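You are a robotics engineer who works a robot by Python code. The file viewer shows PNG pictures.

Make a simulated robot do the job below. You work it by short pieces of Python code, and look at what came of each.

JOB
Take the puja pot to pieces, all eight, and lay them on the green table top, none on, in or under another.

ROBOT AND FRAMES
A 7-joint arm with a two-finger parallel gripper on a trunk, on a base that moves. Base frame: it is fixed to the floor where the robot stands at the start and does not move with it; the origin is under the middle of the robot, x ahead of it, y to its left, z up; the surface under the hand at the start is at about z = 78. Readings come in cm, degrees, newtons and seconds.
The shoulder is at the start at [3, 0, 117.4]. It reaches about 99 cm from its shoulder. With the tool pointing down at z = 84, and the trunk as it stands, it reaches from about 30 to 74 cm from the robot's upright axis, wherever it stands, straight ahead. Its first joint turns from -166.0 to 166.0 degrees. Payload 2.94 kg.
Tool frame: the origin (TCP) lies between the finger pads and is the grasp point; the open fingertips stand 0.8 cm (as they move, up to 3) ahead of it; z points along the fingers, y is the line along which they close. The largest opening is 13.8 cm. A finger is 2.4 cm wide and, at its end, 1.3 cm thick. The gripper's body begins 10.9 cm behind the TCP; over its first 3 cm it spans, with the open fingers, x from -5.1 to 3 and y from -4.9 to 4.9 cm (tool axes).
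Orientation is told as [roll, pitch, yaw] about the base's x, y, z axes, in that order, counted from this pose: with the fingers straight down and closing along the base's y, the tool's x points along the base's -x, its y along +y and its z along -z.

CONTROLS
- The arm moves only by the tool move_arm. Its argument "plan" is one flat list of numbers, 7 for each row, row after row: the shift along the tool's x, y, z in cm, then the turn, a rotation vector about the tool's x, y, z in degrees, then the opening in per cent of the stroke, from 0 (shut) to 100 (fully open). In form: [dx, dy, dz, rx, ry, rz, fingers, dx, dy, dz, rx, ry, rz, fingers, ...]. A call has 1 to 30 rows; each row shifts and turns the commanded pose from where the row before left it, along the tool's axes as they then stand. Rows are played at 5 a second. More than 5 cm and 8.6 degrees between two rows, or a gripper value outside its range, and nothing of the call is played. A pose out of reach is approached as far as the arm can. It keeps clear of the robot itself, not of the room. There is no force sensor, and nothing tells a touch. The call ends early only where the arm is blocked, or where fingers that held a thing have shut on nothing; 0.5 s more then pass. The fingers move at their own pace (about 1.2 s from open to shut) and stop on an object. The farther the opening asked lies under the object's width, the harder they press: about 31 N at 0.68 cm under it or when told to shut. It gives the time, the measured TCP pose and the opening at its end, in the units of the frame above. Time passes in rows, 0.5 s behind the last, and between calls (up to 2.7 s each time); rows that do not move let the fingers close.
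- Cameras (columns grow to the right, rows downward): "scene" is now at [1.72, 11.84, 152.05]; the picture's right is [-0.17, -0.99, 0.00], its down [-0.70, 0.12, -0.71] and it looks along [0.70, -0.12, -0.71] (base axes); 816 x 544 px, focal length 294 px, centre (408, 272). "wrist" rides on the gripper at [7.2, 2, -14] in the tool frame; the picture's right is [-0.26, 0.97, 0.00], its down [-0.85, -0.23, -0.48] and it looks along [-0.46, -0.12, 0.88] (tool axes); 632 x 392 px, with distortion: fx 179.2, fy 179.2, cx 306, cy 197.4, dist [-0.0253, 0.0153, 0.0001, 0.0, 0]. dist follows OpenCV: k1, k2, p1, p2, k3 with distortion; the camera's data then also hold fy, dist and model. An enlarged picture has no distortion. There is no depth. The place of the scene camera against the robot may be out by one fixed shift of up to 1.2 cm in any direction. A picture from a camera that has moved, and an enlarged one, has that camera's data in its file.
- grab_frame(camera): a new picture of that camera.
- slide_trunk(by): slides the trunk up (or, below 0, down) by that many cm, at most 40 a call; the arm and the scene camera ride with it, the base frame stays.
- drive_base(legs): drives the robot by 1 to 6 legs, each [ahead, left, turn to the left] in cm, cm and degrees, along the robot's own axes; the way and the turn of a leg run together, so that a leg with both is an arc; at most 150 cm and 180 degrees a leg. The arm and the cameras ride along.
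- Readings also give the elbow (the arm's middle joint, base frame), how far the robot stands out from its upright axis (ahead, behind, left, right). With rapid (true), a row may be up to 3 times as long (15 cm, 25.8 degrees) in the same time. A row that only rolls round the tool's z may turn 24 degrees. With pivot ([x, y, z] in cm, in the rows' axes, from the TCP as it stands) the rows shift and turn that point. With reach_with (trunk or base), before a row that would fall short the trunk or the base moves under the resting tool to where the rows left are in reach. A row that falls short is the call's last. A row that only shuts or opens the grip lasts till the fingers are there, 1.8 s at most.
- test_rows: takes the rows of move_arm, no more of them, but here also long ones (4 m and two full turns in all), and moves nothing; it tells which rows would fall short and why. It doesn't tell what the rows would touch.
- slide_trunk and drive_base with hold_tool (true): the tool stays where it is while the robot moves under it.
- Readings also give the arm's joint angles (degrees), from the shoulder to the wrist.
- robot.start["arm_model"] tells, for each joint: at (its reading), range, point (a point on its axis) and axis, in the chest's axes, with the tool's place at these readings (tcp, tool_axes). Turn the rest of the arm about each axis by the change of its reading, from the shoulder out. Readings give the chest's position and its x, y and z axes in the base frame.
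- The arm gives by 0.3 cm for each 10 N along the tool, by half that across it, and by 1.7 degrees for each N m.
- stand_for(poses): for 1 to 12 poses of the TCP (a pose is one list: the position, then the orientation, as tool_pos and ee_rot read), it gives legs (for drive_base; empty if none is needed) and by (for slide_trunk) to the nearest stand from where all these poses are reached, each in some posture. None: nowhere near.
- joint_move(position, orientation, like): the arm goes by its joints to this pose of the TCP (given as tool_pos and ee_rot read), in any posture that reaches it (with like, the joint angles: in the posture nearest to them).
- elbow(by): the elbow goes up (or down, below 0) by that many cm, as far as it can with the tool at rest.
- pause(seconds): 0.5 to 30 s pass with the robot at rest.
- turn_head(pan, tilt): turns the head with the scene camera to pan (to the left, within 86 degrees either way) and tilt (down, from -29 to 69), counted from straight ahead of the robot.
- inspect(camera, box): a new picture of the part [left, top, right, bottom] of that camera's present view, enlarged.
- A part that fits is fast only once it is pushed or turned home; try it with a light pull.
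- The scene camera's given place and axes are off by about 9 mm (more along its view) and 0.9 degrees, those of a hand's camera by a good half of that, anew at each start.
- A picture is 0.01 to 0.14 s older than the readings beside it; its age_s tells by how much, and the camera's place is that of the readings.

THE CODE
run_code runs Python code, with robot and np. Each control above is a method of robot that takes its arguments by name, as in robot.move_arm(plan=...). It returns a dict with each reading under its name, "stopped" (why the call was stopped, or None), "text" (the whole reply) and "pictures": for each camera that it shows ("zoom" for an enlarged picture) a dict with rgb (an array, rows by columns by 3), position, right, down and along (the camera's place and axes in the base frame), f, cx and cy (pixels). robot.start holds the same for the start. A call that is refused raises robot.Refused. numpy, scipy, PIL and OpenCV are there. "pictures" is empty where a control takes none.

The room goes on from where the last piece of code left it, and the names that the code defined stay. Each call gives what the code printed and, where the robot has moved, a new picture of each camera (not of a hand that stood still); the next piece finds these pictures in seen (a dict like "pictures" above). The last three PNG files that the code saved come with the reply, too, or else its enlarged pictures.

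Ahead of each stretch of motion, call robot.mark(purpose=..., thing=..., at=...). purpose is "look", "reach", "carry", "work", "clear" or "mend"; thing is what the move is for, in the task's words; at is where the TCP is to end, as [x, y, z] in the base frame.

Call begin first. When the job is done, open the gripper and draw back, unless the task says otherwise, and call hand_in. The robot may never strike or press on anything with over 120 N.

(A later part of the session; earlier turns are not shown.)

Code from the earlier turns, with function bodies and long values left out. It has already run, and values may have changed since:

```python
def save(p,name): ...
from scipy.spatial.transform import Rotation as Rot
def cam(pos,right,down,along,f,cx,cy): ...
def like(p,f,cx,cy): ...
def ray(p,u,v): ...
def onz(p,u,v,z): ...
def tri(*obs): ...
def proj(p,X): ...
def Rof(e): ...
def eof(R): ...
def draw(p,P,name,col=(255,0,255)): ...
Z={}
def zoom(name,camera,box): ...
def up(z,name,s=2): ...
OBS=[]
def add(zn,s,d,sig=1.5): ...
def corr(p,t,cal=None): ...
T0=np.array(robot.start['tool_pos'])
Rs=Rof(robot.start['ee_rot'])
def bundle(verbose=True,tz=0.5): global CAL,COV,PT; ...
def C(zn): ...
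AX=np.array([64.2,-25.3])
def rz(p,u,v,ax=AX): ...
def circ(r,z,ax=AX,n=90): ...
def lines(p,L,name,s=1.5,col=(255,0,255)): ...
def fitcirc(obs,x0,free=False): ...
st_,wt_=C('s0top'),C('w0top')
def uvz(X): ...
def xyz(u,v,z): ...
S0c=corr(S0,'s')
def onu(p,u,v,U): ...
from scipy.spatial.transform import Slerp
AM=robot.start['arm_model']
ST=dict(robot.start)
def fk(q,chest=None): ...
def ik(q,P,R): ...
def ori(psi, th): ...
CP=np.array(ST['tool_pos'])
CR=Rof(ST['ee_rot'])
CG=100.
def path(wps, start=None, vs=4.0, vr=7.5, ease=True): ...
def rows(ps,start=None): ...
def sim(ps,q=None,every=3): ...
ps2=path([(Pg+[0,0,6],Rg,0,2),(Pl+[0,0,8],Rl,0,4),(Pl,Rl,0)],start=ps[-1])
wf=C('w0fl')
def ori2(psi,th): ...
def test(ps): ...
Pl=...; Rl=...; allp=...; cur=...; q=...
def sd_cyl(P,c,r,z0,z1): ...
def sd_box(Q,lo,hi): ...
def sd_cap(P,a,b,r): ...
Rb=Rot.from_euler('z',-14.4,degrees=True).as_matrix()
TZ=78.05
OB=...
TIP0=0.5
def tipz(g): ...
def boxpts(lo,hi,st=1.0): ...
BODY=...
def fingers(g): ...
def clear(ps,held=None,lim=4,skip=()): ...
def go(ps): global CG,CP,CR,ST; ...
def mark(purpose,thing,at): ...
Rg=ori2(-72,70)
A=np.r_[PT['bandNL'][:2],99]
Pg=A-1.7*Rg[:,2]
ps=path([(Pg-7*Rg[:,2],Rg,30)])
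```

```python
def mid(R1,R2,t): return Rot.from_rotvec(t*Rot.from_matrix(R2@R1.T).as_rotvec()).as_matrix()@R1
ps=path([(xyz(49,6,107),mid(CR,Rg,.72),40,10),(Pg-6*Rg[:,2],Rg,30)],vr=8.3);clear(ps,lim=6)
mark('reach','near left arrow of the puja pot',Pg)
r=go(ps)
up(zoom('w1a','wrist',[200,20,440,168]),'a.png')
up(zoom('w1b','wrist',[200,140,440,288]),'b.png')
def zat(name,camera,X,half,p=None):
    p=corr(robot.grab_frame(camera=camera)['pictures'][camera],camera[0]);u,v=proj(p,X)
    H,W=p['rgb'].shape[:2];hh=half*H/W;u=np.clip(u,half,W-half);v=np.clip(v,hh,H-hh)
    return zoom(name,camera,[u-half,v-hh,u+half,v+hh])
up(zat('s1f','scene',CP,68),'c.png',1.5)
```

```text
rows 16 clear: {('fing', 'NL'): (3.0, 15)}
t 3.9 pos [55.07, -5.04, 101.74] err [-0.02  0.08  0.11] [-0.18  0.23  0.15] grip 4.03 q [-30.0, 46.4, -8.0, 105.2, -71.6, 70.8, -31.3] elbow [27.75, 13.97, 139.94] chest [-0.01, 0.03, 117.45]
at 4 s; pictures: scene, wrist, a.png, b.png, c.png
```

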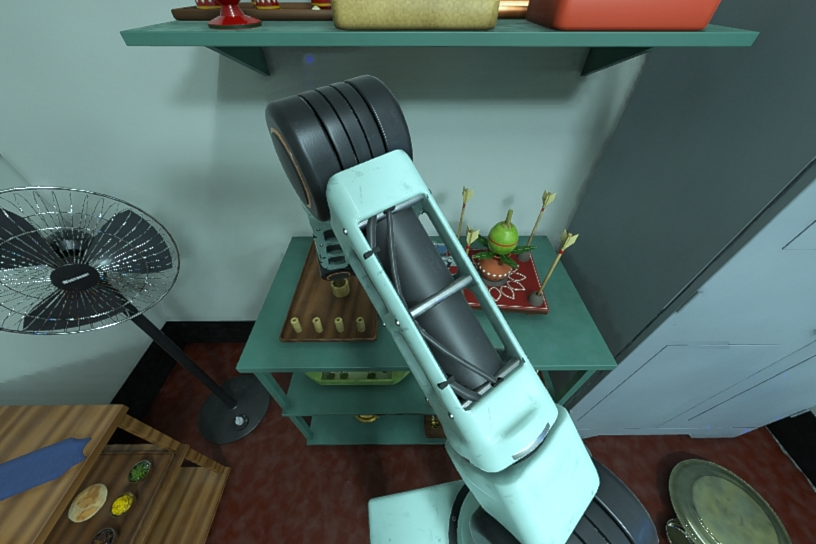

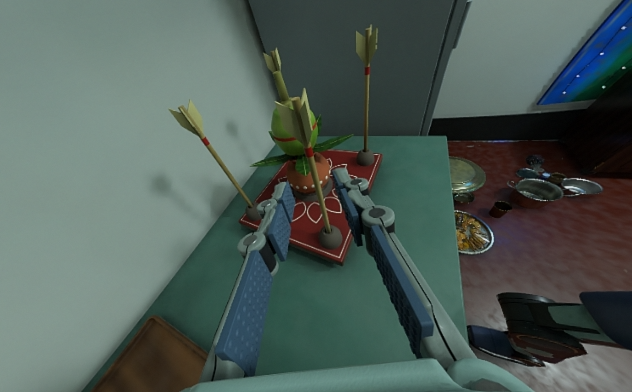

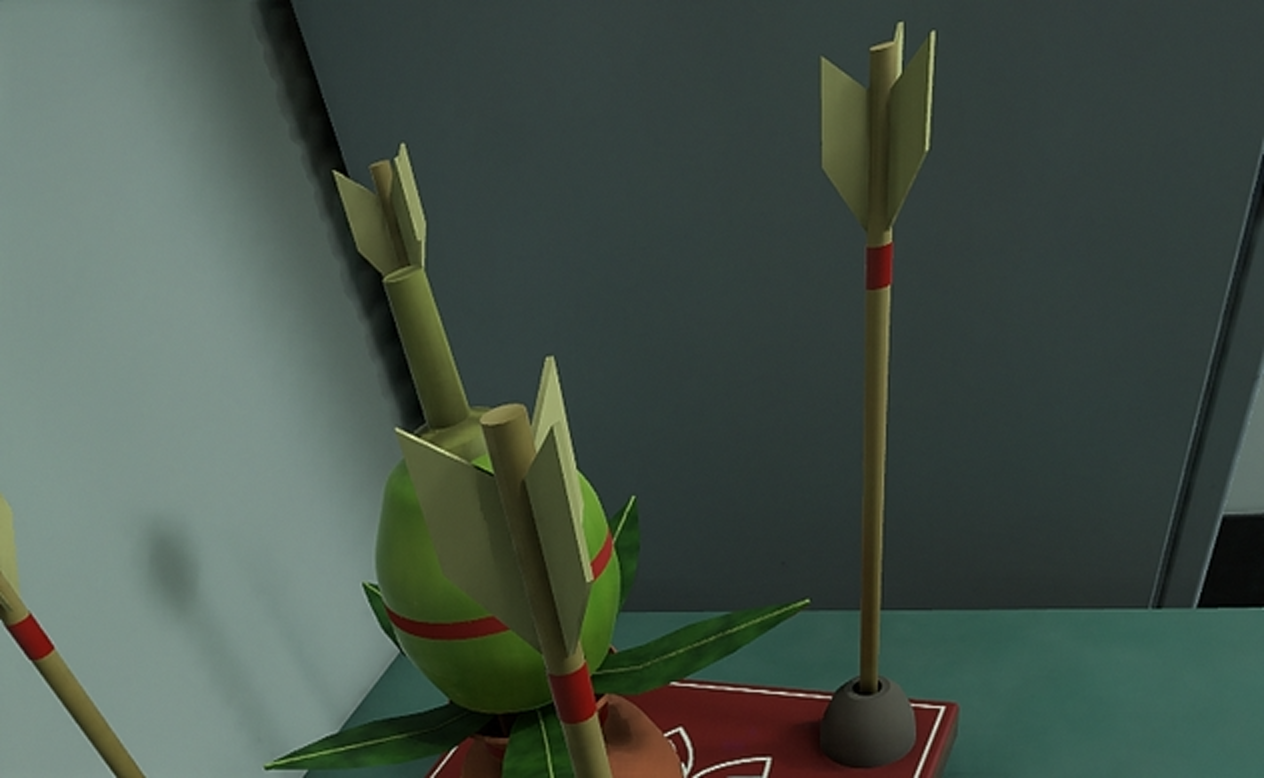

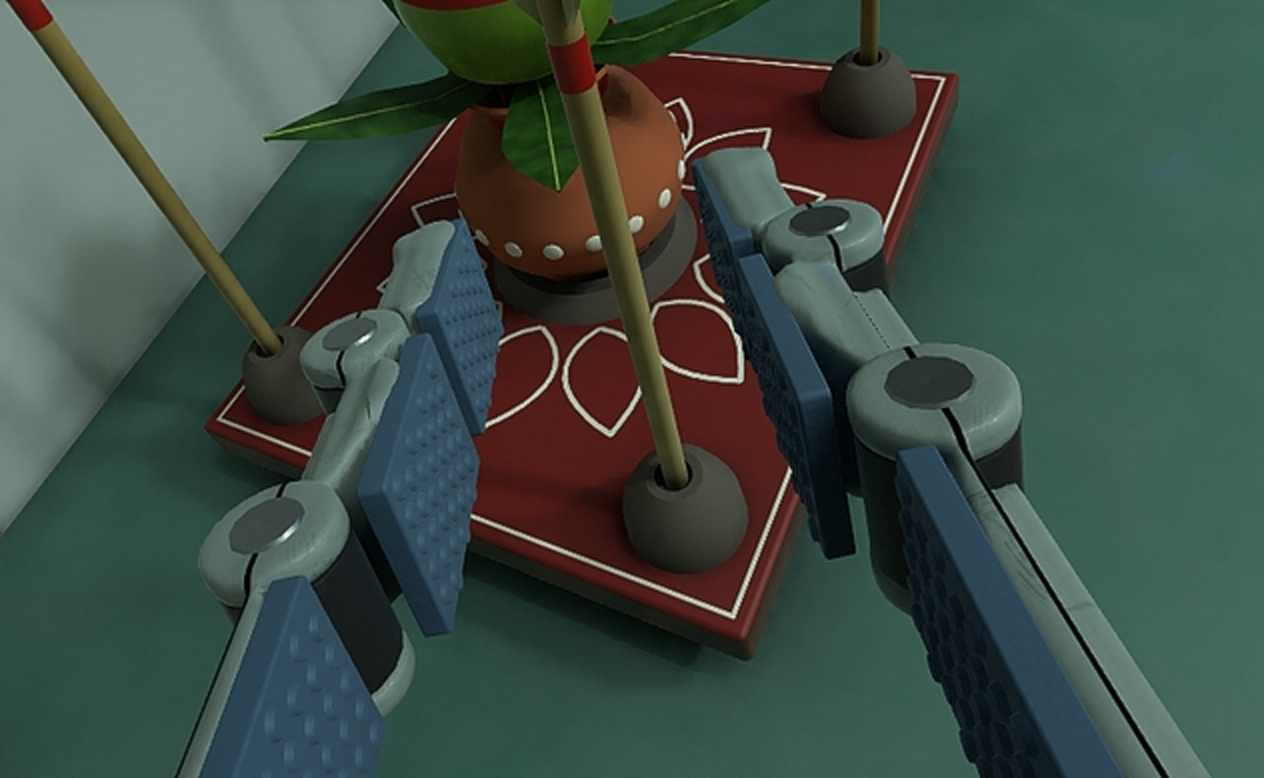

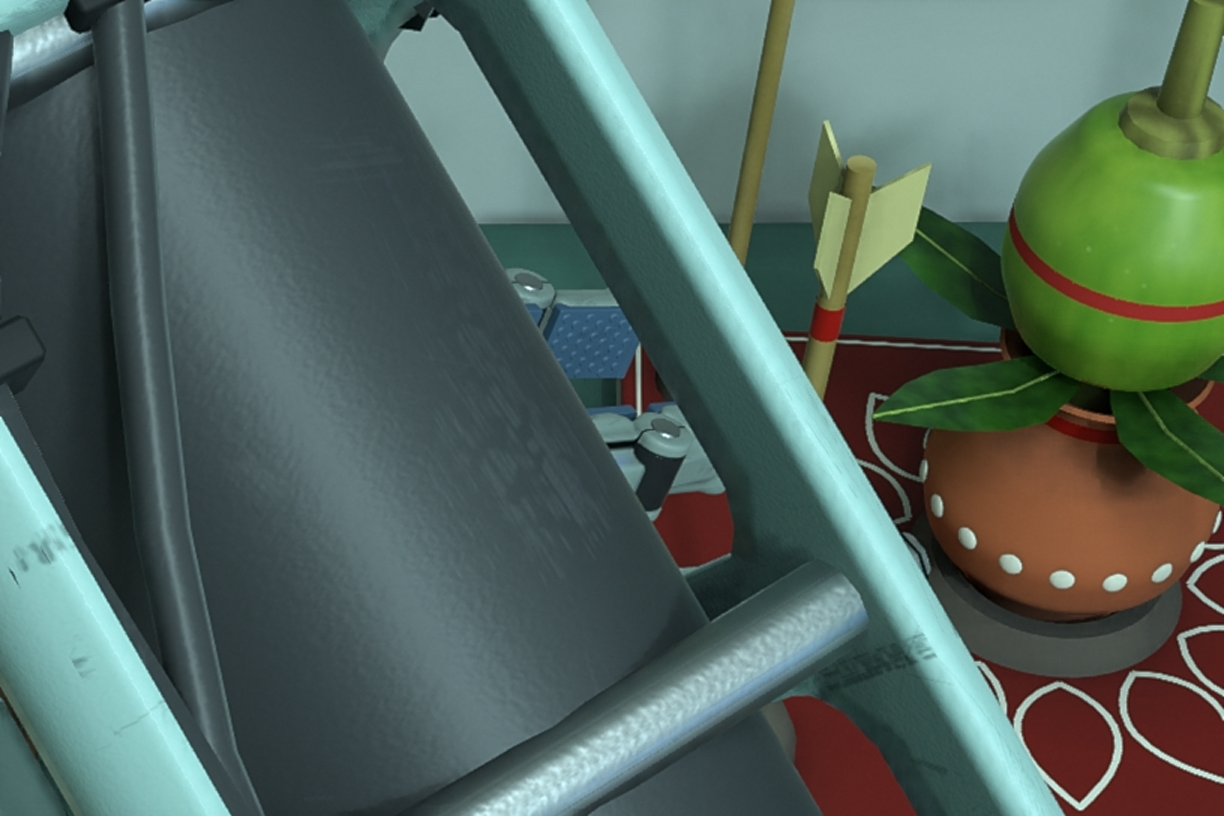

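```python
add('w1a',2,dict(topNR=(882,46),bandNR=(879,264),topNL=(504,414),bandNL=(572,690),topFR=(381,163),stem=(403,274),vNL1=(550,357),vNL2=(397,430),vNR1=(900,22),vNR2=(822,57),vFR2=(333,170),leafB=(809,601),holeNR=(868,688),bNR=(943,706)))
add('w1b',2,dict(bNL=(735,616),bFL=(219,419),holeNL=(675,473),holeFL=(270,346),pL2=(611,434),pL1=(742,381),qL2=(600,328),qL3=(543,327),pR1=(769,130),pR2=(681,100),leafA=(558,191)))
add('w1b',2,dict(jA=(820,220),jB=(350,333)));add('s1f',1.5,dict(jA=(666,429),jB=(528,282)))
bundle()
T1=np.array(ST['tool_pos']);R1=Rof(ST['ee_rot'])
for n in('jA','jB'): print(n,R1.T@(PT[n]-T1))
def ontool(p,u,v,k,val):
    T=np.array(ST['tool_pos']);R=Rof(ST['ee_rot']);o,d=ray(p,u,v);o=R.T@(o-T);d=R.T@d;return o+d*(val-o[k])/d[k]
w=C('w1b');print(ontool(w,693/2,162/2,0,1.2),ontool(w,464/2,219/2,0,1.2),ontool(w,820/2,220/2,0,1.35),ontool(w,350/2,333/2,0,1.35))
```

```text
cost 155.55129543655374 cal [-0.78  0.39  2.32 -0.11 -0.04 -0.11 -0.49 -0.43  1.26  0.03 -0.16 -0.15] 
sd [0.16 0.13 0.27 0.09 0.1  0.15 0.05 0.07 0.18 0.08 0.1  0.16] finger [0.55 1.2  6.99]
worst [('w', 'pR2', array([28.61,  9.15])), ('w', 'pR1', array([17.16, 21.17])), ('w', 'pR1', array([-0.24,  1.12])), ('s', 'pR2', array([ 0.14, -1.09])), ('w', 'leafC', array([0.41, 0.98]))]
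bFL [ 79.12 -14.42  82.27] [0.18 0.13 0.14]
bFR [ 72.01 -42.15  82.27] [0.21 0.19 0.14]
bNL [55.25 -8.29 82.27] [0.11 0.1  0.14]
bNR [ 48.17 -36.05  82.27] [0.11 0.13 0.14]
bandFL [ 75.28 -16.78 101.71] [0.19 0.13 0.14]
bandFR [ 69.58 -39.06 101.71] [0.2  0.16 0.15]
bandNL [ 56.95 -12.12 101.68] [0.09 0.09 0.12]
bandNR [ 51.18 -34.35 101.74] [0.11 0.1  0.13]
h1 [52.27 17.47 83.41] [0.17 0.14 0.21]
h2 [53.21 23.38 83.41] [0.18 0.16 0.21]
h3 [54.15 29.29 83.41] [0.19 0.18 0.21]
h4 [55.1  35.22 83.41] [0.21 0.2  0.21]
holeFL [ 75.63 -16.45  85.29] [0.19 0.13 0.17]
holeNL [ 57.26 -11.79  85.3 ] [0.12 0.1  0.16]
holeNR [ 51.58 -34.07  85.29] [0.12 0.13 0.17]
jA [ 51.6   -5.79 103.33] [0.08 0.1  0.13]
jB [ 58.1   -3.62 103.3 ] [0.15 0.13 0.18]
leafA [ 59.9  -15.57  94.82] [0.12 0.1  0.15]
leafB [ 53.28 -25.9   94.86] [0.1  0.1  0.14]
leafC [ 62.88 -36.04  93.05] [0.31 0.22 0.32]
p0 [ 53.29 -22.58  82.27] [0.11 0.1  0.14]
pL1 [ 55.98 -17.74  82.27] [0.11 0.1  0.14]
pL2 [ 60.76 -14.92  82.27] [0.12 0.1  0.14]
pL3 [ 66.29 -14.83  82.27] [0.14 0.11 0.14]
pR1 [ 53.47 -28.18  82.27] [0.12 0.12 0.14]
pR2 [ 56.25 -32.91  82.27] [0.13 0.13 0.14]
pR3 [ 61.01 -35.58  82.27] [0.14 0.14 0.14]
pR4 [ 66.61 -35.53  82.27] [0.15 0.14 0.14]
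q0 [ 58.59 -23.97  82.27] [0.12 0.11 0.14]
qL1 [ 59.94 -21.59  82.27] [0.13 0.11 0.14]
qL2 [ 62.25 -20.21  82.27] [0.12 0.11 0.14]
qL3 [ 64.92 -20.16  82.27] [0.13 0.11 0.14]
qR1 [ 58.68 -26.56  82.27] [0.13 0.12 0.14]
qR2 [ 59.98 -28.91  82.27] [0.13 0.12 0.14]
qR3 [ 62.33 -30.26  82.27] [0.14 0.13 0.14]
stem [ 63.75 -25.27 106.6 ] [0.12 0.1  0.13]
tFR [ 84.18 -56.49  78.23] [0.49 0.39 0.29]
tNL [46.19 50.35 78.24] [0.24 0.26 0.28]
tNR [ 30.55 -47.93  78.22] [0.16 0.28 0.28]
topFL [ 75.34 -16.92 107.19] [0.19 0.13 0.14]
topFR [ 69.52 -39.18 107.2 ] [0.16 0.14 0.14]
topNL [ 56.87 -12.22 107.2 ] [0.08 0.09 0.12]
topNR [ 51.17 -34.49 107.2 ] [0.1  0.09 0.14]
vFL1 [ 74.83 -18.65 107.35] [0.27 0.13 0.18]
vFL2 [ 76.99 -16.41 107.41] [0.27 0.13 0.18]
vFR1 [ 69.03 -40.89 107.36] [0.42 0.3  0.29]
vFR2 [ 71.27 -38.74 107.42] [0.17 0.15 0.14]
vNL1 [ 56.43 -13.97 107.36] [0.08 0.08 0.12]
vNL2 [ 58.61 -11.75 107.42] [0.08 0.09 0.12]
vNR1 [ 50.71 -36.23 107.4 ] [0.11 0.1  0.14]
vNR2 [ 52.87 -34.04 107.45] [0.11 0.1  0.14]
jA [ 1.36  3.54 -0.88]
jB [ 1.35 -3.32 -0.92]
[1.2 2.2 2.8] [ 1.2  -1.99  2.81] [ 1.35  3.54 -0.88] [ 1.35 -3.32 -0.92]
at 4 s; pictures: none, as the robot has not moved
```

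```python
for i,o in enumerate(OBS):
    if o[1] is Z['w1b'] and o[4] in('pR1','pR2'): OBS[i]=o[:4]+({'pR1':'pR2','pR2':'pR3'}[o[4]],o[5])
bundle(False)
for n in('bandNL','topNL','holeNL','bNL','bNR','tNR','stem'): print(n,PT[n],uvz(PT[n]))
AX=((PT['pL3']+PT['pR3'])/2)[:2];print(AX,np.linalg.norm(PT['bNL']-PT['bNR']))
# table height from its edges seen in the new wrist view
W1=corr(seen['wrist'],'w');wa=C('w1a')
Z['w1full']=seen['wrist']
up(zoom('w1c','wrist',[400,115,500,177]),'a.png')
up(zoom('w1d','wrist',[150,85,250,147]),'b.png')
up(zoom('w1e','wrist',[265,130,345,200]),'c.png')
```

```text
cost 15.760881321799207 cal [-0.77  0.31  2.4  -0.17 -0.02 -0.05 -0.47 -0.42  1.32  0.08 -0.17 -0.1 ] 
sd [0.16 0.13 0.26 0.09 0.1  0.15 0.05 0.07 0.17 0.08 0.1  0.15] finger [0.56 1.2  6.97]
worst [('w', 'bandNR', array([0.57, 1.08])), ('w', 'leafC', array([0.4 , 0.96])), ('s', 'leafC', array([0.29, 0.86])), ('s', 'bandNL', array([ 0.31, -0.86])), ('w', 'bandNL', array([0.73, 0.62]))]
bandNL [ 56.94 -12.14 101.65] [ 58.14  -3.03 101.65]
topNL [ 56.86 -12.24 107.16] [ 58.08  -3.14 107.16]
holeNL [ 57.26 -11.81  85.27] [58.4  -2.66 85.27]
bNL [55.25 -8.31 82.24] [55.87  0.48 82.24]
bNR [ 48.14 -36.03  82.24] [ 53.21 -28.01  82.24]
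tNR [ 30.51 -47.87  78.22] [ 37.66 -42.47  78.22]
stem [ 63.71 -25.27 106.56] [ 66.89 -14.94 106.56]
[ 63.6 -25.2] 28.611395716524527
at 4 s; pictures: a.png, b.png, c.png
```

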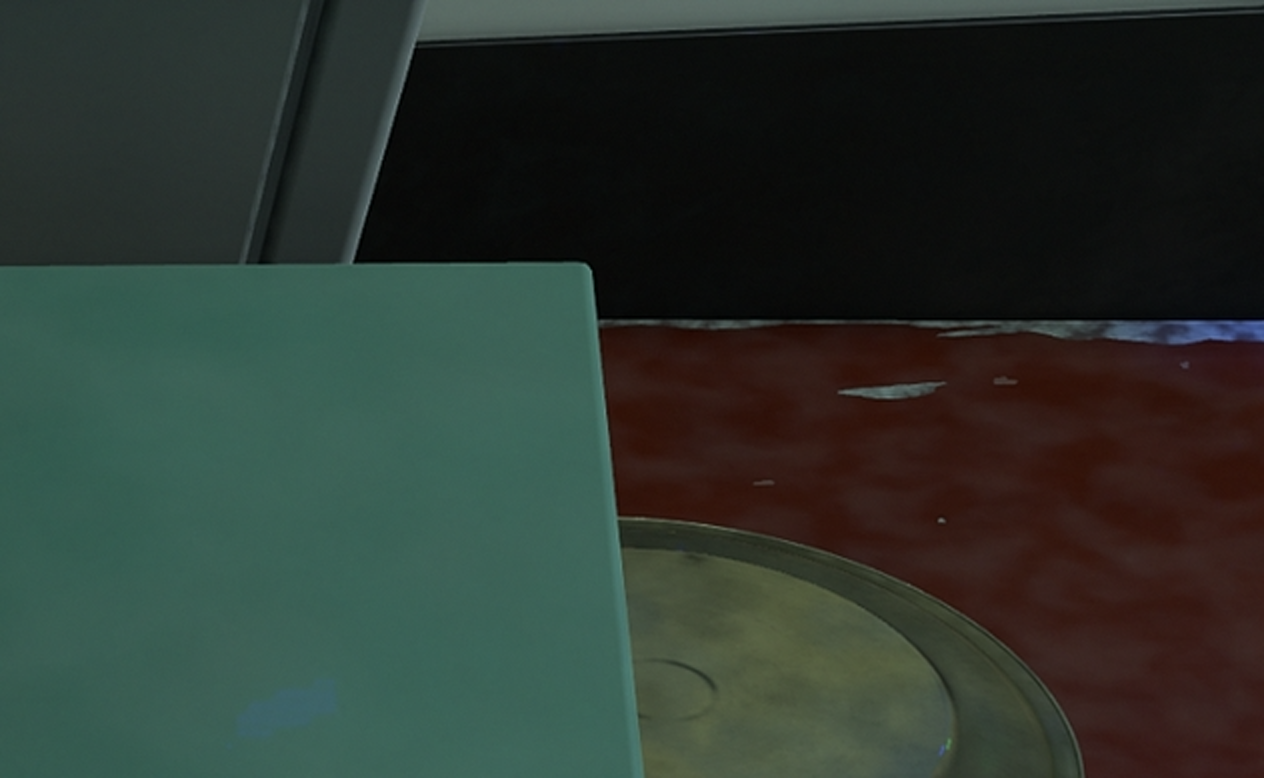

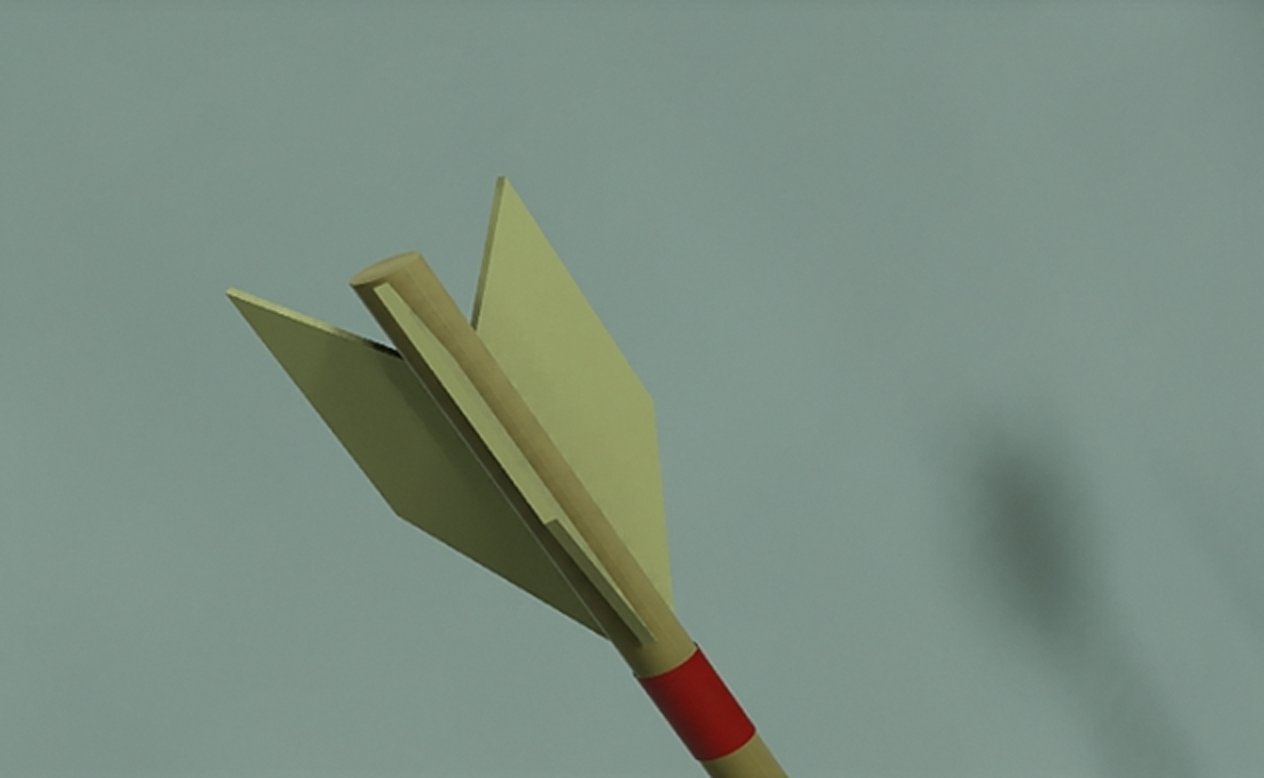

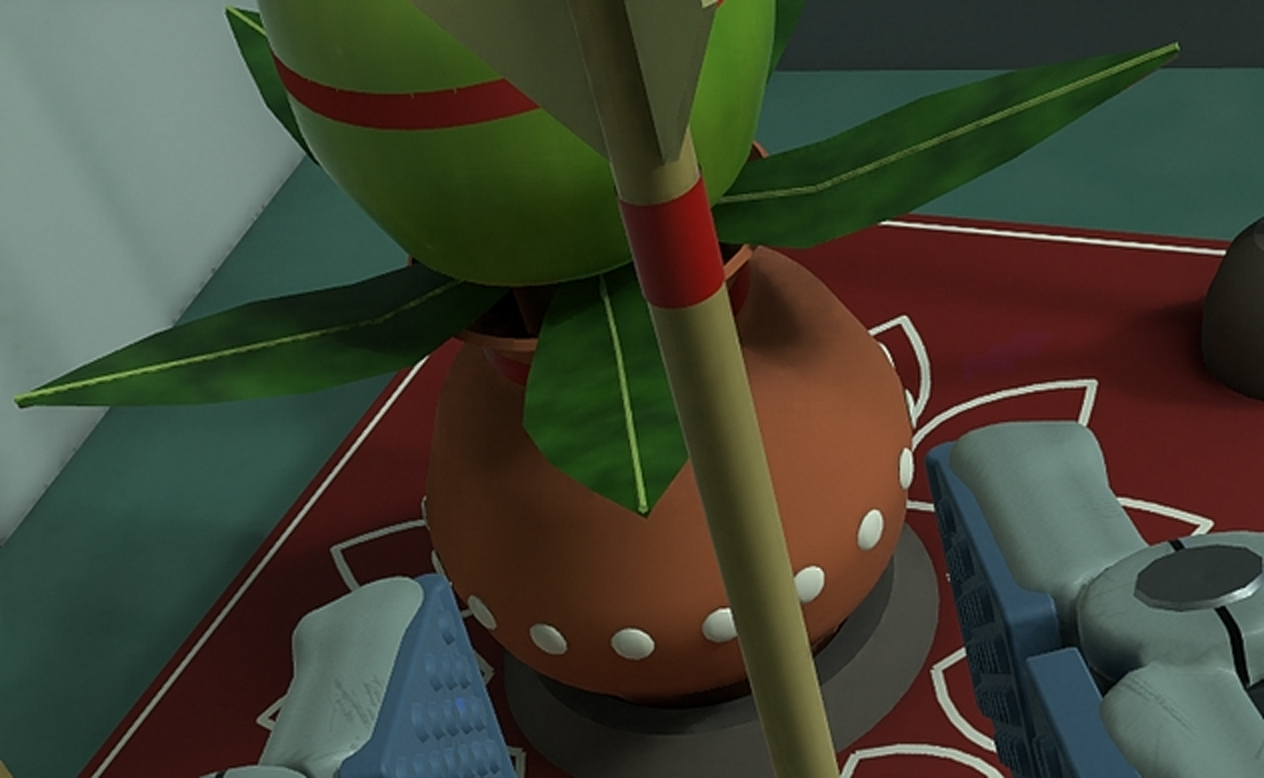

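```python
add('w1c',2,dict(tNR=(590,263)),3);add('w1d',2,dict(topFL=(385,269),bandFL=(697,706),vFL1=(502,178),vFL2=(229,291)),3)
bundle(False);print(PT['tNR'],PT['bNL'],PT['tNL']);TZ=PT['tNR'][2]
def arrow_at(n,z):
    a,b=PT['hole'+n] if 'hole'+n in PT else PT['top'+n]+PT['holeNL']-PT['topNL'],PT['top'+n];d=(b-a)/np.linalg.norm(b-a)
    return b+d*(z-b[2])/d[2],d
A,d=arrow_at('NL',99);Pg=A-1.7*Rg[:,2];print(A,d,Rg.T@(Pg-CP))
mark('reach','near left arrow of the puja pot',Pg)
go(path([(Pg,Rg,24)],vs=2.5)+[(Pg,Rg,0)])
assert 0.35<ST['grip_width']<1.1
mark('work','near left arrow of the puja pot',Pg+5*d)
go(path([(Pg+5*d,Rg,0)],vs=1.5))
up(zoom('w2a','wrist',[200,80,440,300]),'a.png')
```

```text
cost 16.681629124333455 cal [-0.76  0.32  2.46 -0.16 -0.02 -0.01 -0.48 -0.43  1.35  0.08 -0.14 -0.06] 
sd [0.15 0.13 0.25 0.09 0.09 0.12 0.05 0.06 0.17 0.07 0.09 0.13] finger [0.59 1.2  6.96]
worst [('w', 'bandNR', array([0.59, 1.02])), ('w', 'leafC', array([0.4 , 0.97])), ('s', 'leafC', array([0.29, 0.88])), ('w', 'tNR', array([-0.33, -0.85])), ('s', 'bandNL', array([ 0.31, -0.84]))]
[ 30.44 -47.69  78.35] [55.25 -8.31 82.28] [46.25 50.25 78.36]
[ 57.01 -12.08  99.  ] [-0.02 -0.02  1.  ] [-0.01  0.33  5.98]
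t 5.7 pos [56.62, -10.35, 99.68] err [0.11 0.21 0.1 ] [ 0.22 -0.36  0.23] grip 0.81 q [-25.8, 48.8, -11.0, 105.8, -76.7, 64.7, -28.5] elbow [29.82, 11.96, 138.69] chest [0.01, 0.04, 117.45]
t 7.2 pos [56.26, -10.7, 104.54] err [-0.16 -0.04 -0.04] [0.04 0.19 0.13] grip 0.81 q [-25.7, 42.1, -11.3, 107.4, -75.5, 66.1, -34.4] elbow [27.38, 10.89, 141.97] chest [-0.0, 0.03, 117.45]
at 7 s; pictures: scene, wrist, a.png
```

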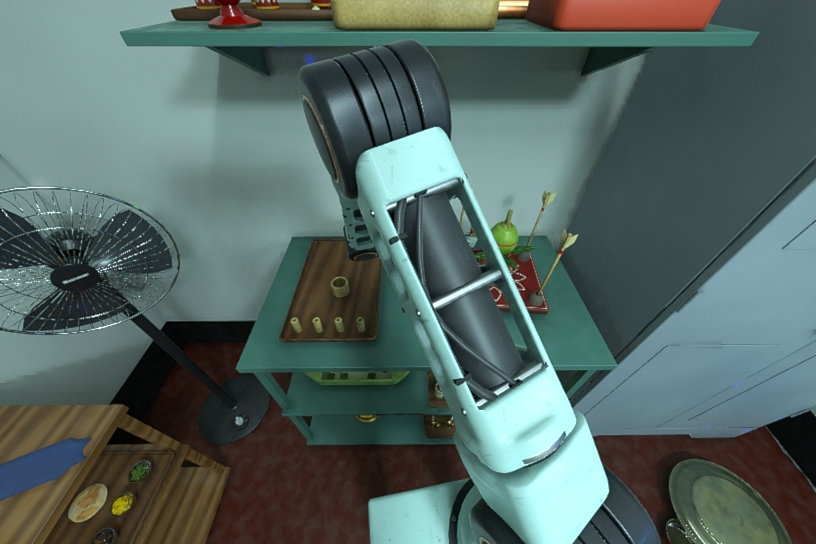

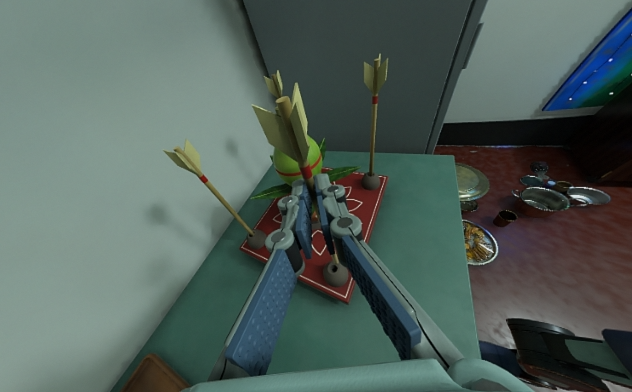

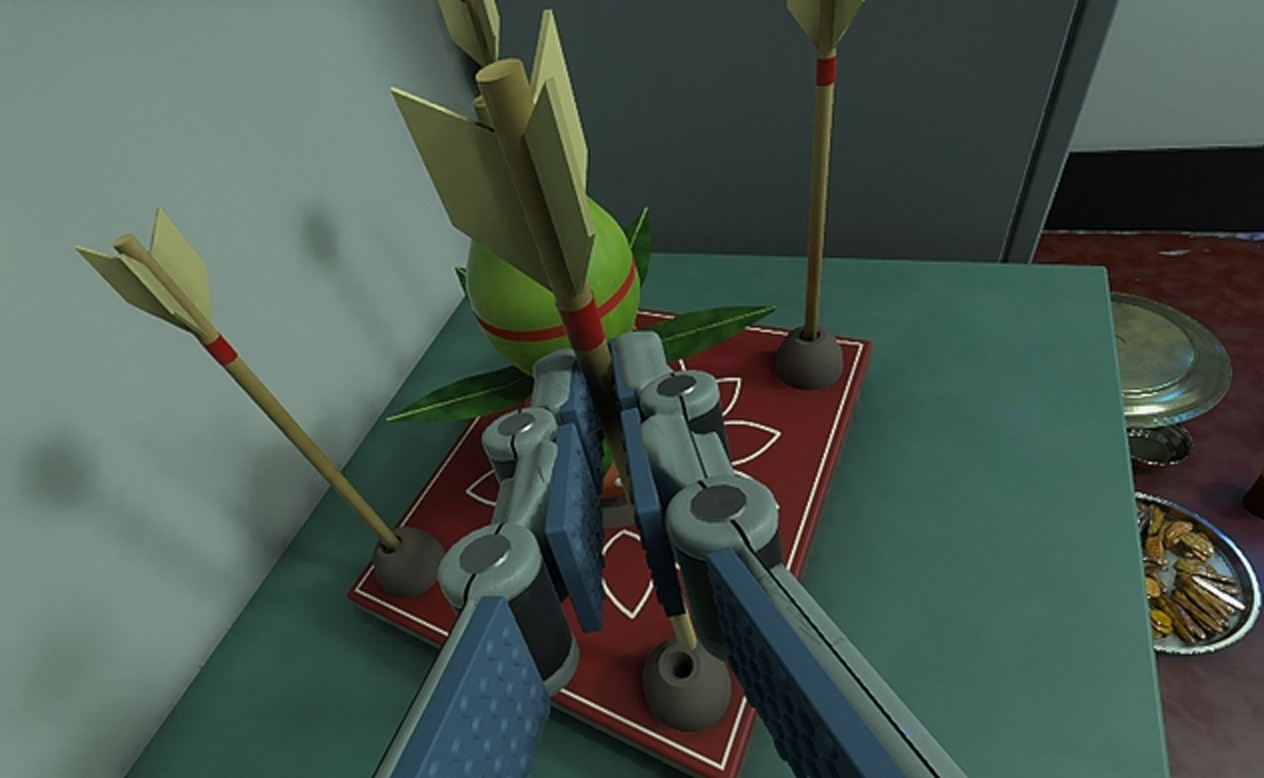

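```python
TZ=78.33
del OB['NL']
OB['table']=lambda P:sd_box(uvz(P),[37.6,-42.3,70],[92,57,TZ])
OB['tray']=lambda P:sd_box(uvz(P),[45.2,20.7,70],[89,48,TZ+1.6])
OB['wall']=lambda P:92.2-uvz(P)[:,0]
OB['board']=lambda P:sd_box((P-np.r_[AX,0])@Rb,[-12.85,-14.8,70],[12.85,14.8,82.3])
OB['lumps']=lambda P:np.min([sd_cyl(P,PT['band'+n]+[.35,.35,0],2.0,80,85.3) for n in('NL','NR','FL','FR')],0)
dt=Rg.T@d;at=np.array([0,0,1.7])
T1=np.array(ST['tool_pos']);R1=Rof(ST['ee_rot']);w=C('w2a')
for s in(8.15,2.65,-16.3): print(s,proj(w,T1+R1@(at+s*dt))*2)
def arrow_pts(dt,top=8.2,bot=-16.5):
    e1=np.array([0,1.,0]);e2=np.cross(dt,e1);a=np.linspace(0,2*np.pi,12,endpoint=False)
    return np.array([at+s*dt+(1.8 if s>top-4.2 else .4)*(np.cos(k)*e1+np.sin(k)*e2) for s in np.linspace(bot,top,26) for k in a])
def lay_pose(dt,u,v,az=-99.05,slope=2.7,gap=.3):
    th=np.degrees(np.arctan2(dt[0],-dt[2]))
    Rl=ori2(az,th-90+slope);dd=Rl@dt;Rl=Rot.from_euler('z',az-np.degrees(np.arctan2(dd[1],dd[0])),degrees=True).as_matrix()@Rl
    low=min((Rl@np.array([x,0,2.8]))[2] for x in(-1.2,1.2))
    P=xyz(u,v,0)-Rl@at;P[2]=TZ+gap-low
    print('lay: ends',uvz(P+Rl@(at+8.2*dt)),uvz(P+Rl@(at-16.5*dt)))
    return P,Rl
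Pl,Rl=lay_pose(dt,45.3,-18)
ps=path([(xyz(49.5,-5,101),mid(CR,Rl,.3),0,8),(Pl+[0,0,5],Rl,0,4),(Pl,Rl,0,0,.5)]);clear(ps,arrow_pts(dt));sim(ps)
```

```text
8.15 [507.9  56.9]
2.65 [584.8  318.63]
-16.3 [680.82 645.44]
lay: ends [ 45.3  -26.19  80.41] [45.3  -1.52 79.25]
rows 16 clear: {('held', 'lumps'): (1.7, 0), ('held', 'board'): (3.8, 1), ('body', 'NR'): (3.3, 15), ('fing', 'table'): (0.4, 15), ('held', 'table'): (0.1, 15)}
0 [-25.  40. -11. 109. -74.  64. -34.] tcp [ 56.  -2. 104.] elb [ 25.  14. 143.] wr [ 45.  20. 115.] 
3 [-15.  29.  -8. 119. -65.  48. -39.] tcp [ 51.  -5. 101.] elb [ 22.   8. 147.] wr [ 43.  13. 120.] 
6 [  4.  25.  -3. 122. -48.  32. -60.] tcp [48. -9. 97.] elb [ 21.   2. 149.] wr [ 43.   2. 121.] 
9 [ 36.  32.  14. 116. -22.  29. -94.] tcp [ 47. -14.  92.] elb [ 23.  -9. 146.] wr [ 45. -11. 119.] 
12 [  58.   47.   25.  103.  -10.   40. -115.] tcp [ 46. -18.  87.] elb [ 23. -20. 140.] wr [ 45. -24. 113.] 
15 [  59.   55.   24.   99.  -10.   38. -117.] tcp [ 45. -18.  82.] elb [ 24. -23. 135.] wr [ 45. -26. 108.]
at 7 s; pictures: none, as the robot has not moved
```

```python
mark('carry','near left arrow of the puja pot',Pl)
go(ps)
up(zoom('w3a','wrist',[200,80,440,300]),'a.png',1.5)
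mark('clear','near left arrow of the puja pot',Pl)
go([(Pl,Rl,20)])
up(zoom('w3b','wrist',[200,80,440,300]),'b.png',1.5)
```

```text
t 10.8 pos [41.92, -25.3, 81.79] err [0.08 0.08 0.13] [-0.12 -0.08  0.11] grip 0.81 q [59.2, 55.1, 23.9, 99.5, -9.9, 38.2, -117.4] elbow [19.96, -25.9, 135.27] chest [-0.02, 0.04, 117.45]
t 11.5 pos [41.92, -25.3, 81.77] err [0.08 0.08 0.11] [-0.12 -0.08  0.11] grip 2.72 q [59.2, 55.1, 23.9, 99.5, -9.9, 38.1, -117.4] elbow [19.96, -25.9, 135.27] chest [-0.01, 0.03, 117.45]
at 12 s; pictures: scene, wrist, a.png, b.png
```

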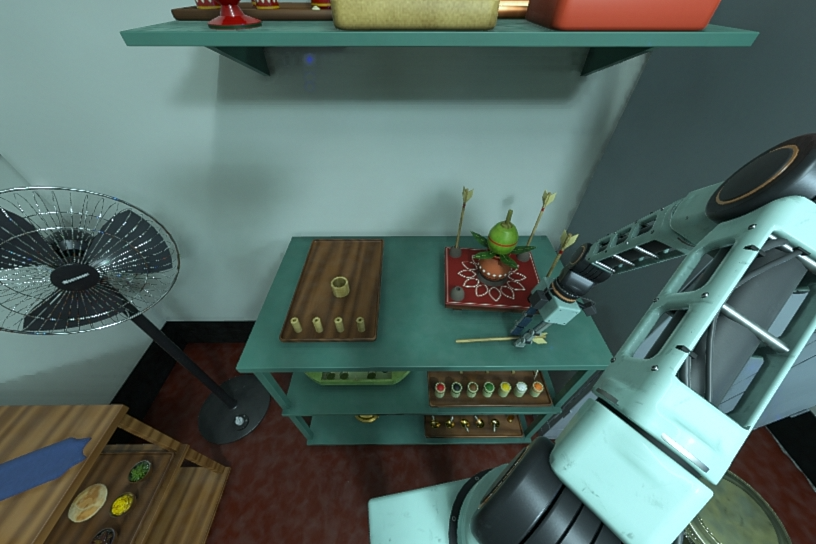

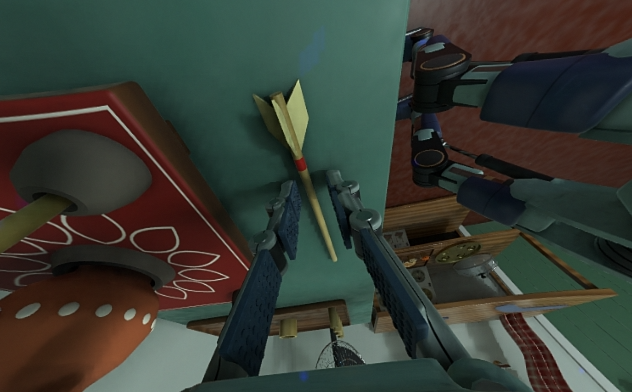

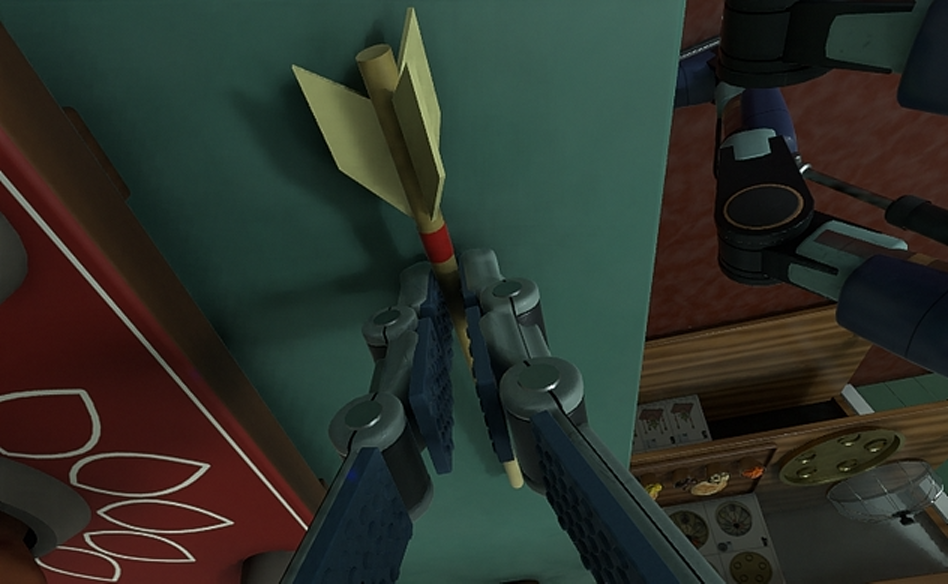

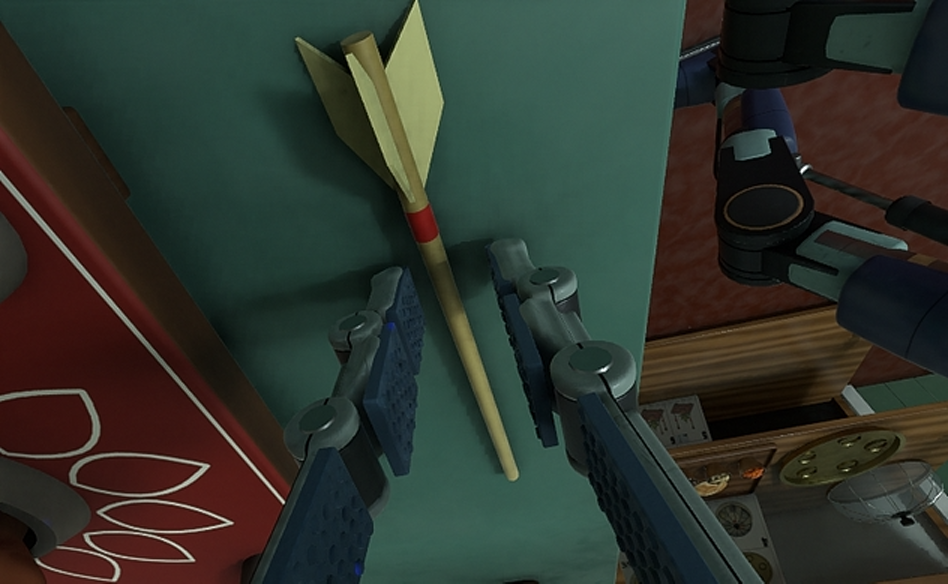

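```python
def tri2d(*obs):
    A=np.zeros((2,2));b=np.zeros(2);rs=[]
    for p,u,v in obs:
        o,d=ray(p,u,v);d=d[:2]/np.linalg.norm(d[:2]);M=np.eye(2)-np.outer(d,d);A+=M;b+=M@o[:2];rs.append((o[:2],M))
    X=np.linalg.solve(A,b);return uvz(np.r_[X,0]),[round(float(np.linalg.norm(M@(X-o))),2) for o,M in rs]
print('cabinet door gap',tri2d((C('w1c'),262/2,230/2),(C('w0right'),200/2,255/2),(S0c,800,174),(S0c,640,336)))
w=C('w3b');a1,a2=onz(w,357/1.5,38/1.5,TZ+.9),onz(w,512/1.5,478/1.5,TZ+.35);print(uvz(a1),uvz(a2))
def lying(a,b): return lambda P:np.minimum(sd_cap(P,a,b,.4),sd_cap(P,a+(b-a)*.03,a+(b-a)*.11,1.7))
OB['a1']=lying(a1,a2)
Rg=ori2(-84,66);A,d=arrow_at('NR',99.5);Pg=A-1.7*Rg[:,2];dt=Rg.T@d
p1=path([(CP+[0,0,4],CR,20,3),(xyz(50,-17,100),mid(CR,Rg,.65),26,8),(Pg-4.5*Rg[:,2],Rg,26,2),(Pg,Rg,24,0,.6)]);clear(p1);q=sim(p1);test(p1)
Pl,Rl=lay_pose(dt,41.0,-29,gap=.2)
p2=path([(Pg+6*d,Rg,0,2,.45),(xyz(47,-24,102),mid(Rg,Rl,.3),0,8),(Pl+[0,0,5],Rl,0,4),(Pl,Rl,0,0,.5)],start=(Pg,Rg,0));clear(p2[4:],arrow_pts(dt,7.7,-17),skip=['NR']);sim(p2,q)
```

```text
cabinet door gap (array([ 43.28, -48.48,   0.  ]), [0.03, 0.09, 0.18, 0.25])
[ 45.79 -26.15  79.23] [44.94 -1.36 78.68]
rows 15 clear: {('body', 'NR'): (3.3, 0), ('fing', 'table'): (2.2, 0), ('fing', 'a1'): (1.5, 0), ('fing', 'leaves'): (2.7, 8), ('fing', 'NR'): (1.1, 14)}
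0 [  60.   53.   25.  100.   -9.   40. -117.] tcp [ 45. -18.  84.] elb [ 23. -22. 137.] wr [ 45. -26. 110.] 
3 [  42.   36.   15.  110.  -19.   33. -100.] tcp [ 47. -18.  91.] elb [ 23. -12. 145.] wr [ 46. -17. 118.] 
6 [ 16.  29.  -3. 115. -41.  33. -73.] tcp [ 49. -18.  96.] elb [ 23.  -2. 147.] wr [ 46.  -7. 121.] 
9 [ -4.  32. -15. 115. -63.  42. -48.] tcp [ 51. -18. 100.] elb [ 24.   4. 146.] wr [ 47.   1. 119.] 
12 [-12.  44. -23. 111. -79.  50. -32.] tcp [ 55. -21. 102.] elb [ 29.   9. 141.] wr [ 48.   3. 113.] 
14 [ -9.  47. -24. 109. -82.  47. -30.] tcp [ 56. -24. 100.] elb [ 30.   8. 140.] wr [ 49.  -0. 111.] 
test(x1): every row is in reach
lay: ends [ 41.   -37.19  80.36] [ 41.   -12.52  79.2 ]
rows 14 clear: {('held', 'lumps'): (3.7, 0), ('body', 'cab'): (1.0, 12), ('fing', 'table'): (0.3, 13), ('fing', 'a1'): (2.4, 13), ('held', 'table'): (0.0, 13), ('held', 'a1'): (2.6, 13)}
0 [ -9.  46. -24. 110. -82.  47. -31.] tcp [ 56. -24. 101.] elb [ 30.   8. 140.] wr [ 49.  -0. 112.] 
3 [ -8.  36. -24. 113. -78.  46. -41.] tcp [ 54. -24. 105.] elb [ 26.   6. 145.] wr [ 48.  -1. 119.] 
6 [  5.  26. -18. 119. -60.  33. -60.] tcp [ 48. -25. 101.] elb [ 22.   1. 148.] wr [ 44.  -8. 122.] 
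9 [ 34.  27.   0. 115. -29.  29. -97.] tcp [ 45. -26.  96.] elb [ 21.  -8. 148.] wr [ 43. -18. 122.] 
12 [  59.   40.   16.  103.  -10.   40. -124.] tcp [ 43. -28.  91.] elb [ 20. -19. 143.] wr [ 42. -30. 118.] 
15 [  69.   56.   20.   89.   -4.   52. -134.] tcp [ 41. -30.  84.] elb [ 20. -26. 135.] wr [ 41. -39. 110.] 
17 [  68.   60.   19.   88.   -4.   50. -135.] tcp [ 41. -30.  82.] elb [ 21. -27. 133.] wr [ 41. -39. 107.]
at 12 s; pictures: scene, wrist
```

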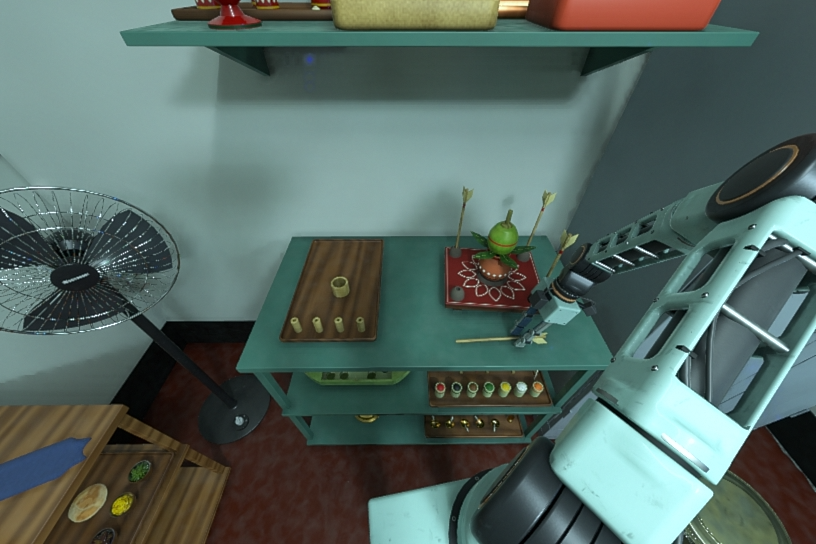

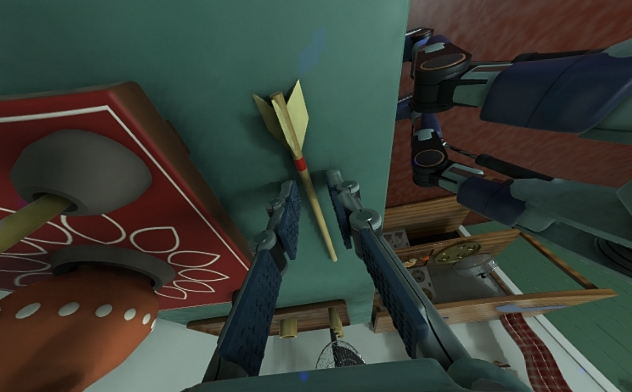

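```python
OB['cab']=lambda P:sd_box(uvz(P),[38,-120,0],[95,-48.4,200])
Rg=ori2(-80,70);A,d=arrow_at('NR',99.5);Pg=A-1.7*Rg[:,2];dt=Rg.T@d
p1=path([(CP+[0,0,4],CR,20,3),(xyz(48.5,-17,100),mid(CR,Rg,.65),26,8),(Pg-4.5*Rg[:,2],Rg,26,2),(Pg,Rg,24,0,.6)]);clear(p1)
Pl,Rl=lay_pose(dt,41.0,-27.5,gap=.3)
p2=path([(Pg+6*d,Rg,0,2,.45),(xyz(47,-24,102),mid(Rg,Rl,.3),0,8),(Pl+[0,0,5],Rl,0,4),(Pl,Rl,0,0,.5)],start=(Pg,Rg,0));clear(p2[4:],arrow_pts(dt,7.7,-17),skip=['NR'],lim=6)
mark('reach','near right arrow of the puja pot',Pg)
go(p1+[(Pg,Rg,0)])
up(zoom('w4a','wrist',[200,80,440,300]),'a.png',1.5)
```

```text
rows 15 clear: {('body', 'NR'): (3.3, 0), ('fing', 'table'): (2.3, 0), ('fing', 'a1'): (1.5, 0), ('fing', 'leaves'): (3.3, 13), ('fing', 'NR'): (1.1, 14), ('body', 'leaves'): (3.5, 14)}
lay: ends [ 41.   -35.69  80.41] [ 41.   -11.02  79.25]
rows 14 clear: {('held', 'board'): (4.5, 0), ('held', 'lumps'): (3.8, 0), ('held', 'leaves'): (6.0, 0), ('held', 'a1'): (2.6, 13), ('held', 'table'): (0.1, 13), ('fing', 'a1'): (1.9, 13), ('fing', 'table'): (0.4, 13), ('body', 'cab'): (5.4, 13)}
t 15.7 pos [51.14, -32.72, 100.04] err [ 0.15  0.01 -0.04] [-0.12 -0.5   0.02] grip 0.8 q [-13.4, 49.2, -28.1, 113.0, -90.7, 46.3, -20.4] elbow [31.79, 5.11, 138.8] chest [0.01, 0.03, 117.45]
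at 16 s; pictures: scene, wrist, a.png
```

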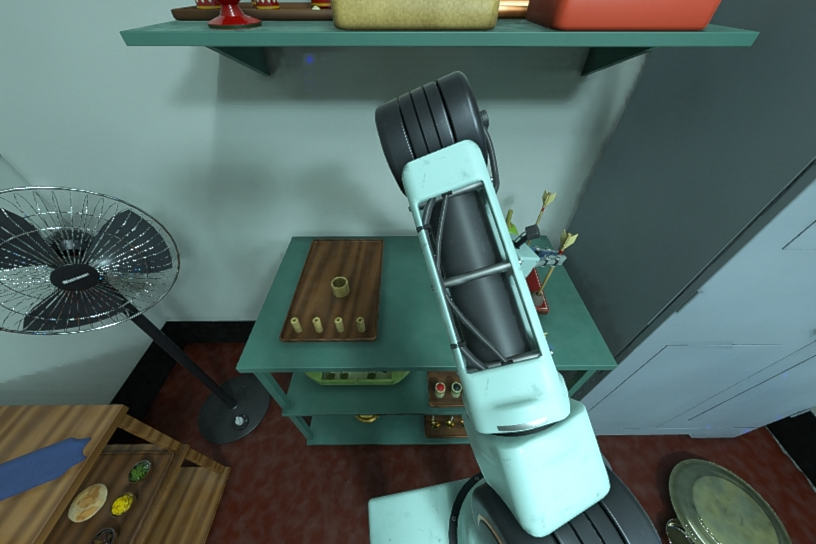

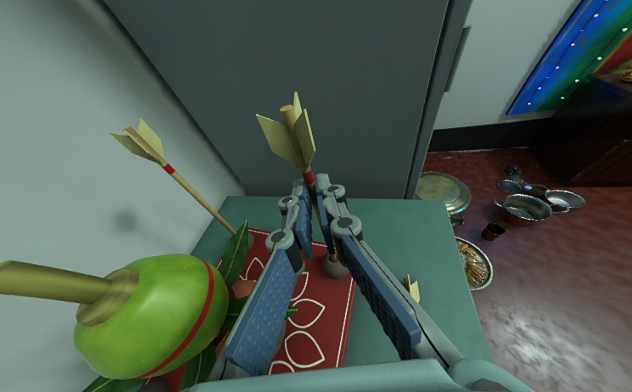

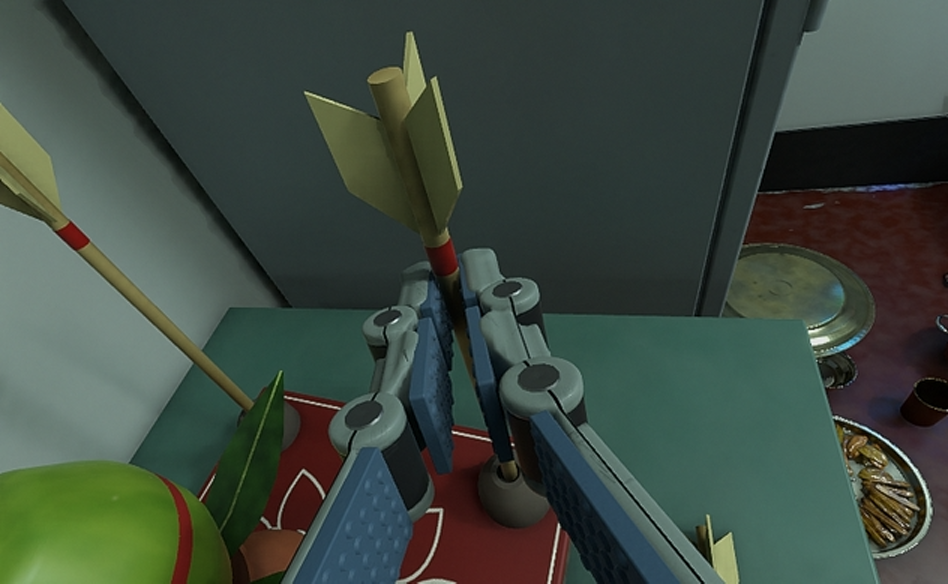

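```python
del OB['NR']
mark('carry','near right arrow of the puja pot',Pl)
go(p2)
mark('clear','near right arrow of the puja pot',Pl)
go([(Pl,Rl,20)])
up(zoom('w5b','wrist',[200,80,440,300]),'b.png',1.5)
```

```text
t 19.7 pos [36.03, -33.86, 81.83] err [-0.07  0.22  0.18] [-0.33  0.14 -0.06] grip 0.75 q [66.5, 56.1, 19.6, 94.1, -7.4, 43.5, -129.9] elbow [16.45, -28.46, 134.99] chest [-0.01, 0.02, 117.45]
t 20.5 pos [36.02, -33.85, 81.85] err [-0.08  0.23  0.2 ] [-0.03  0.1   0.14] grip 2.72 q [66.6, 56.2, 19.7, 94.0, -7.3, 43.8, -130.0] elbow [16.84, -28.5, 134.66] chest [-0.01, 0.02, 117.45]
at 21 s; pictures: scene, wrist, b.png
```

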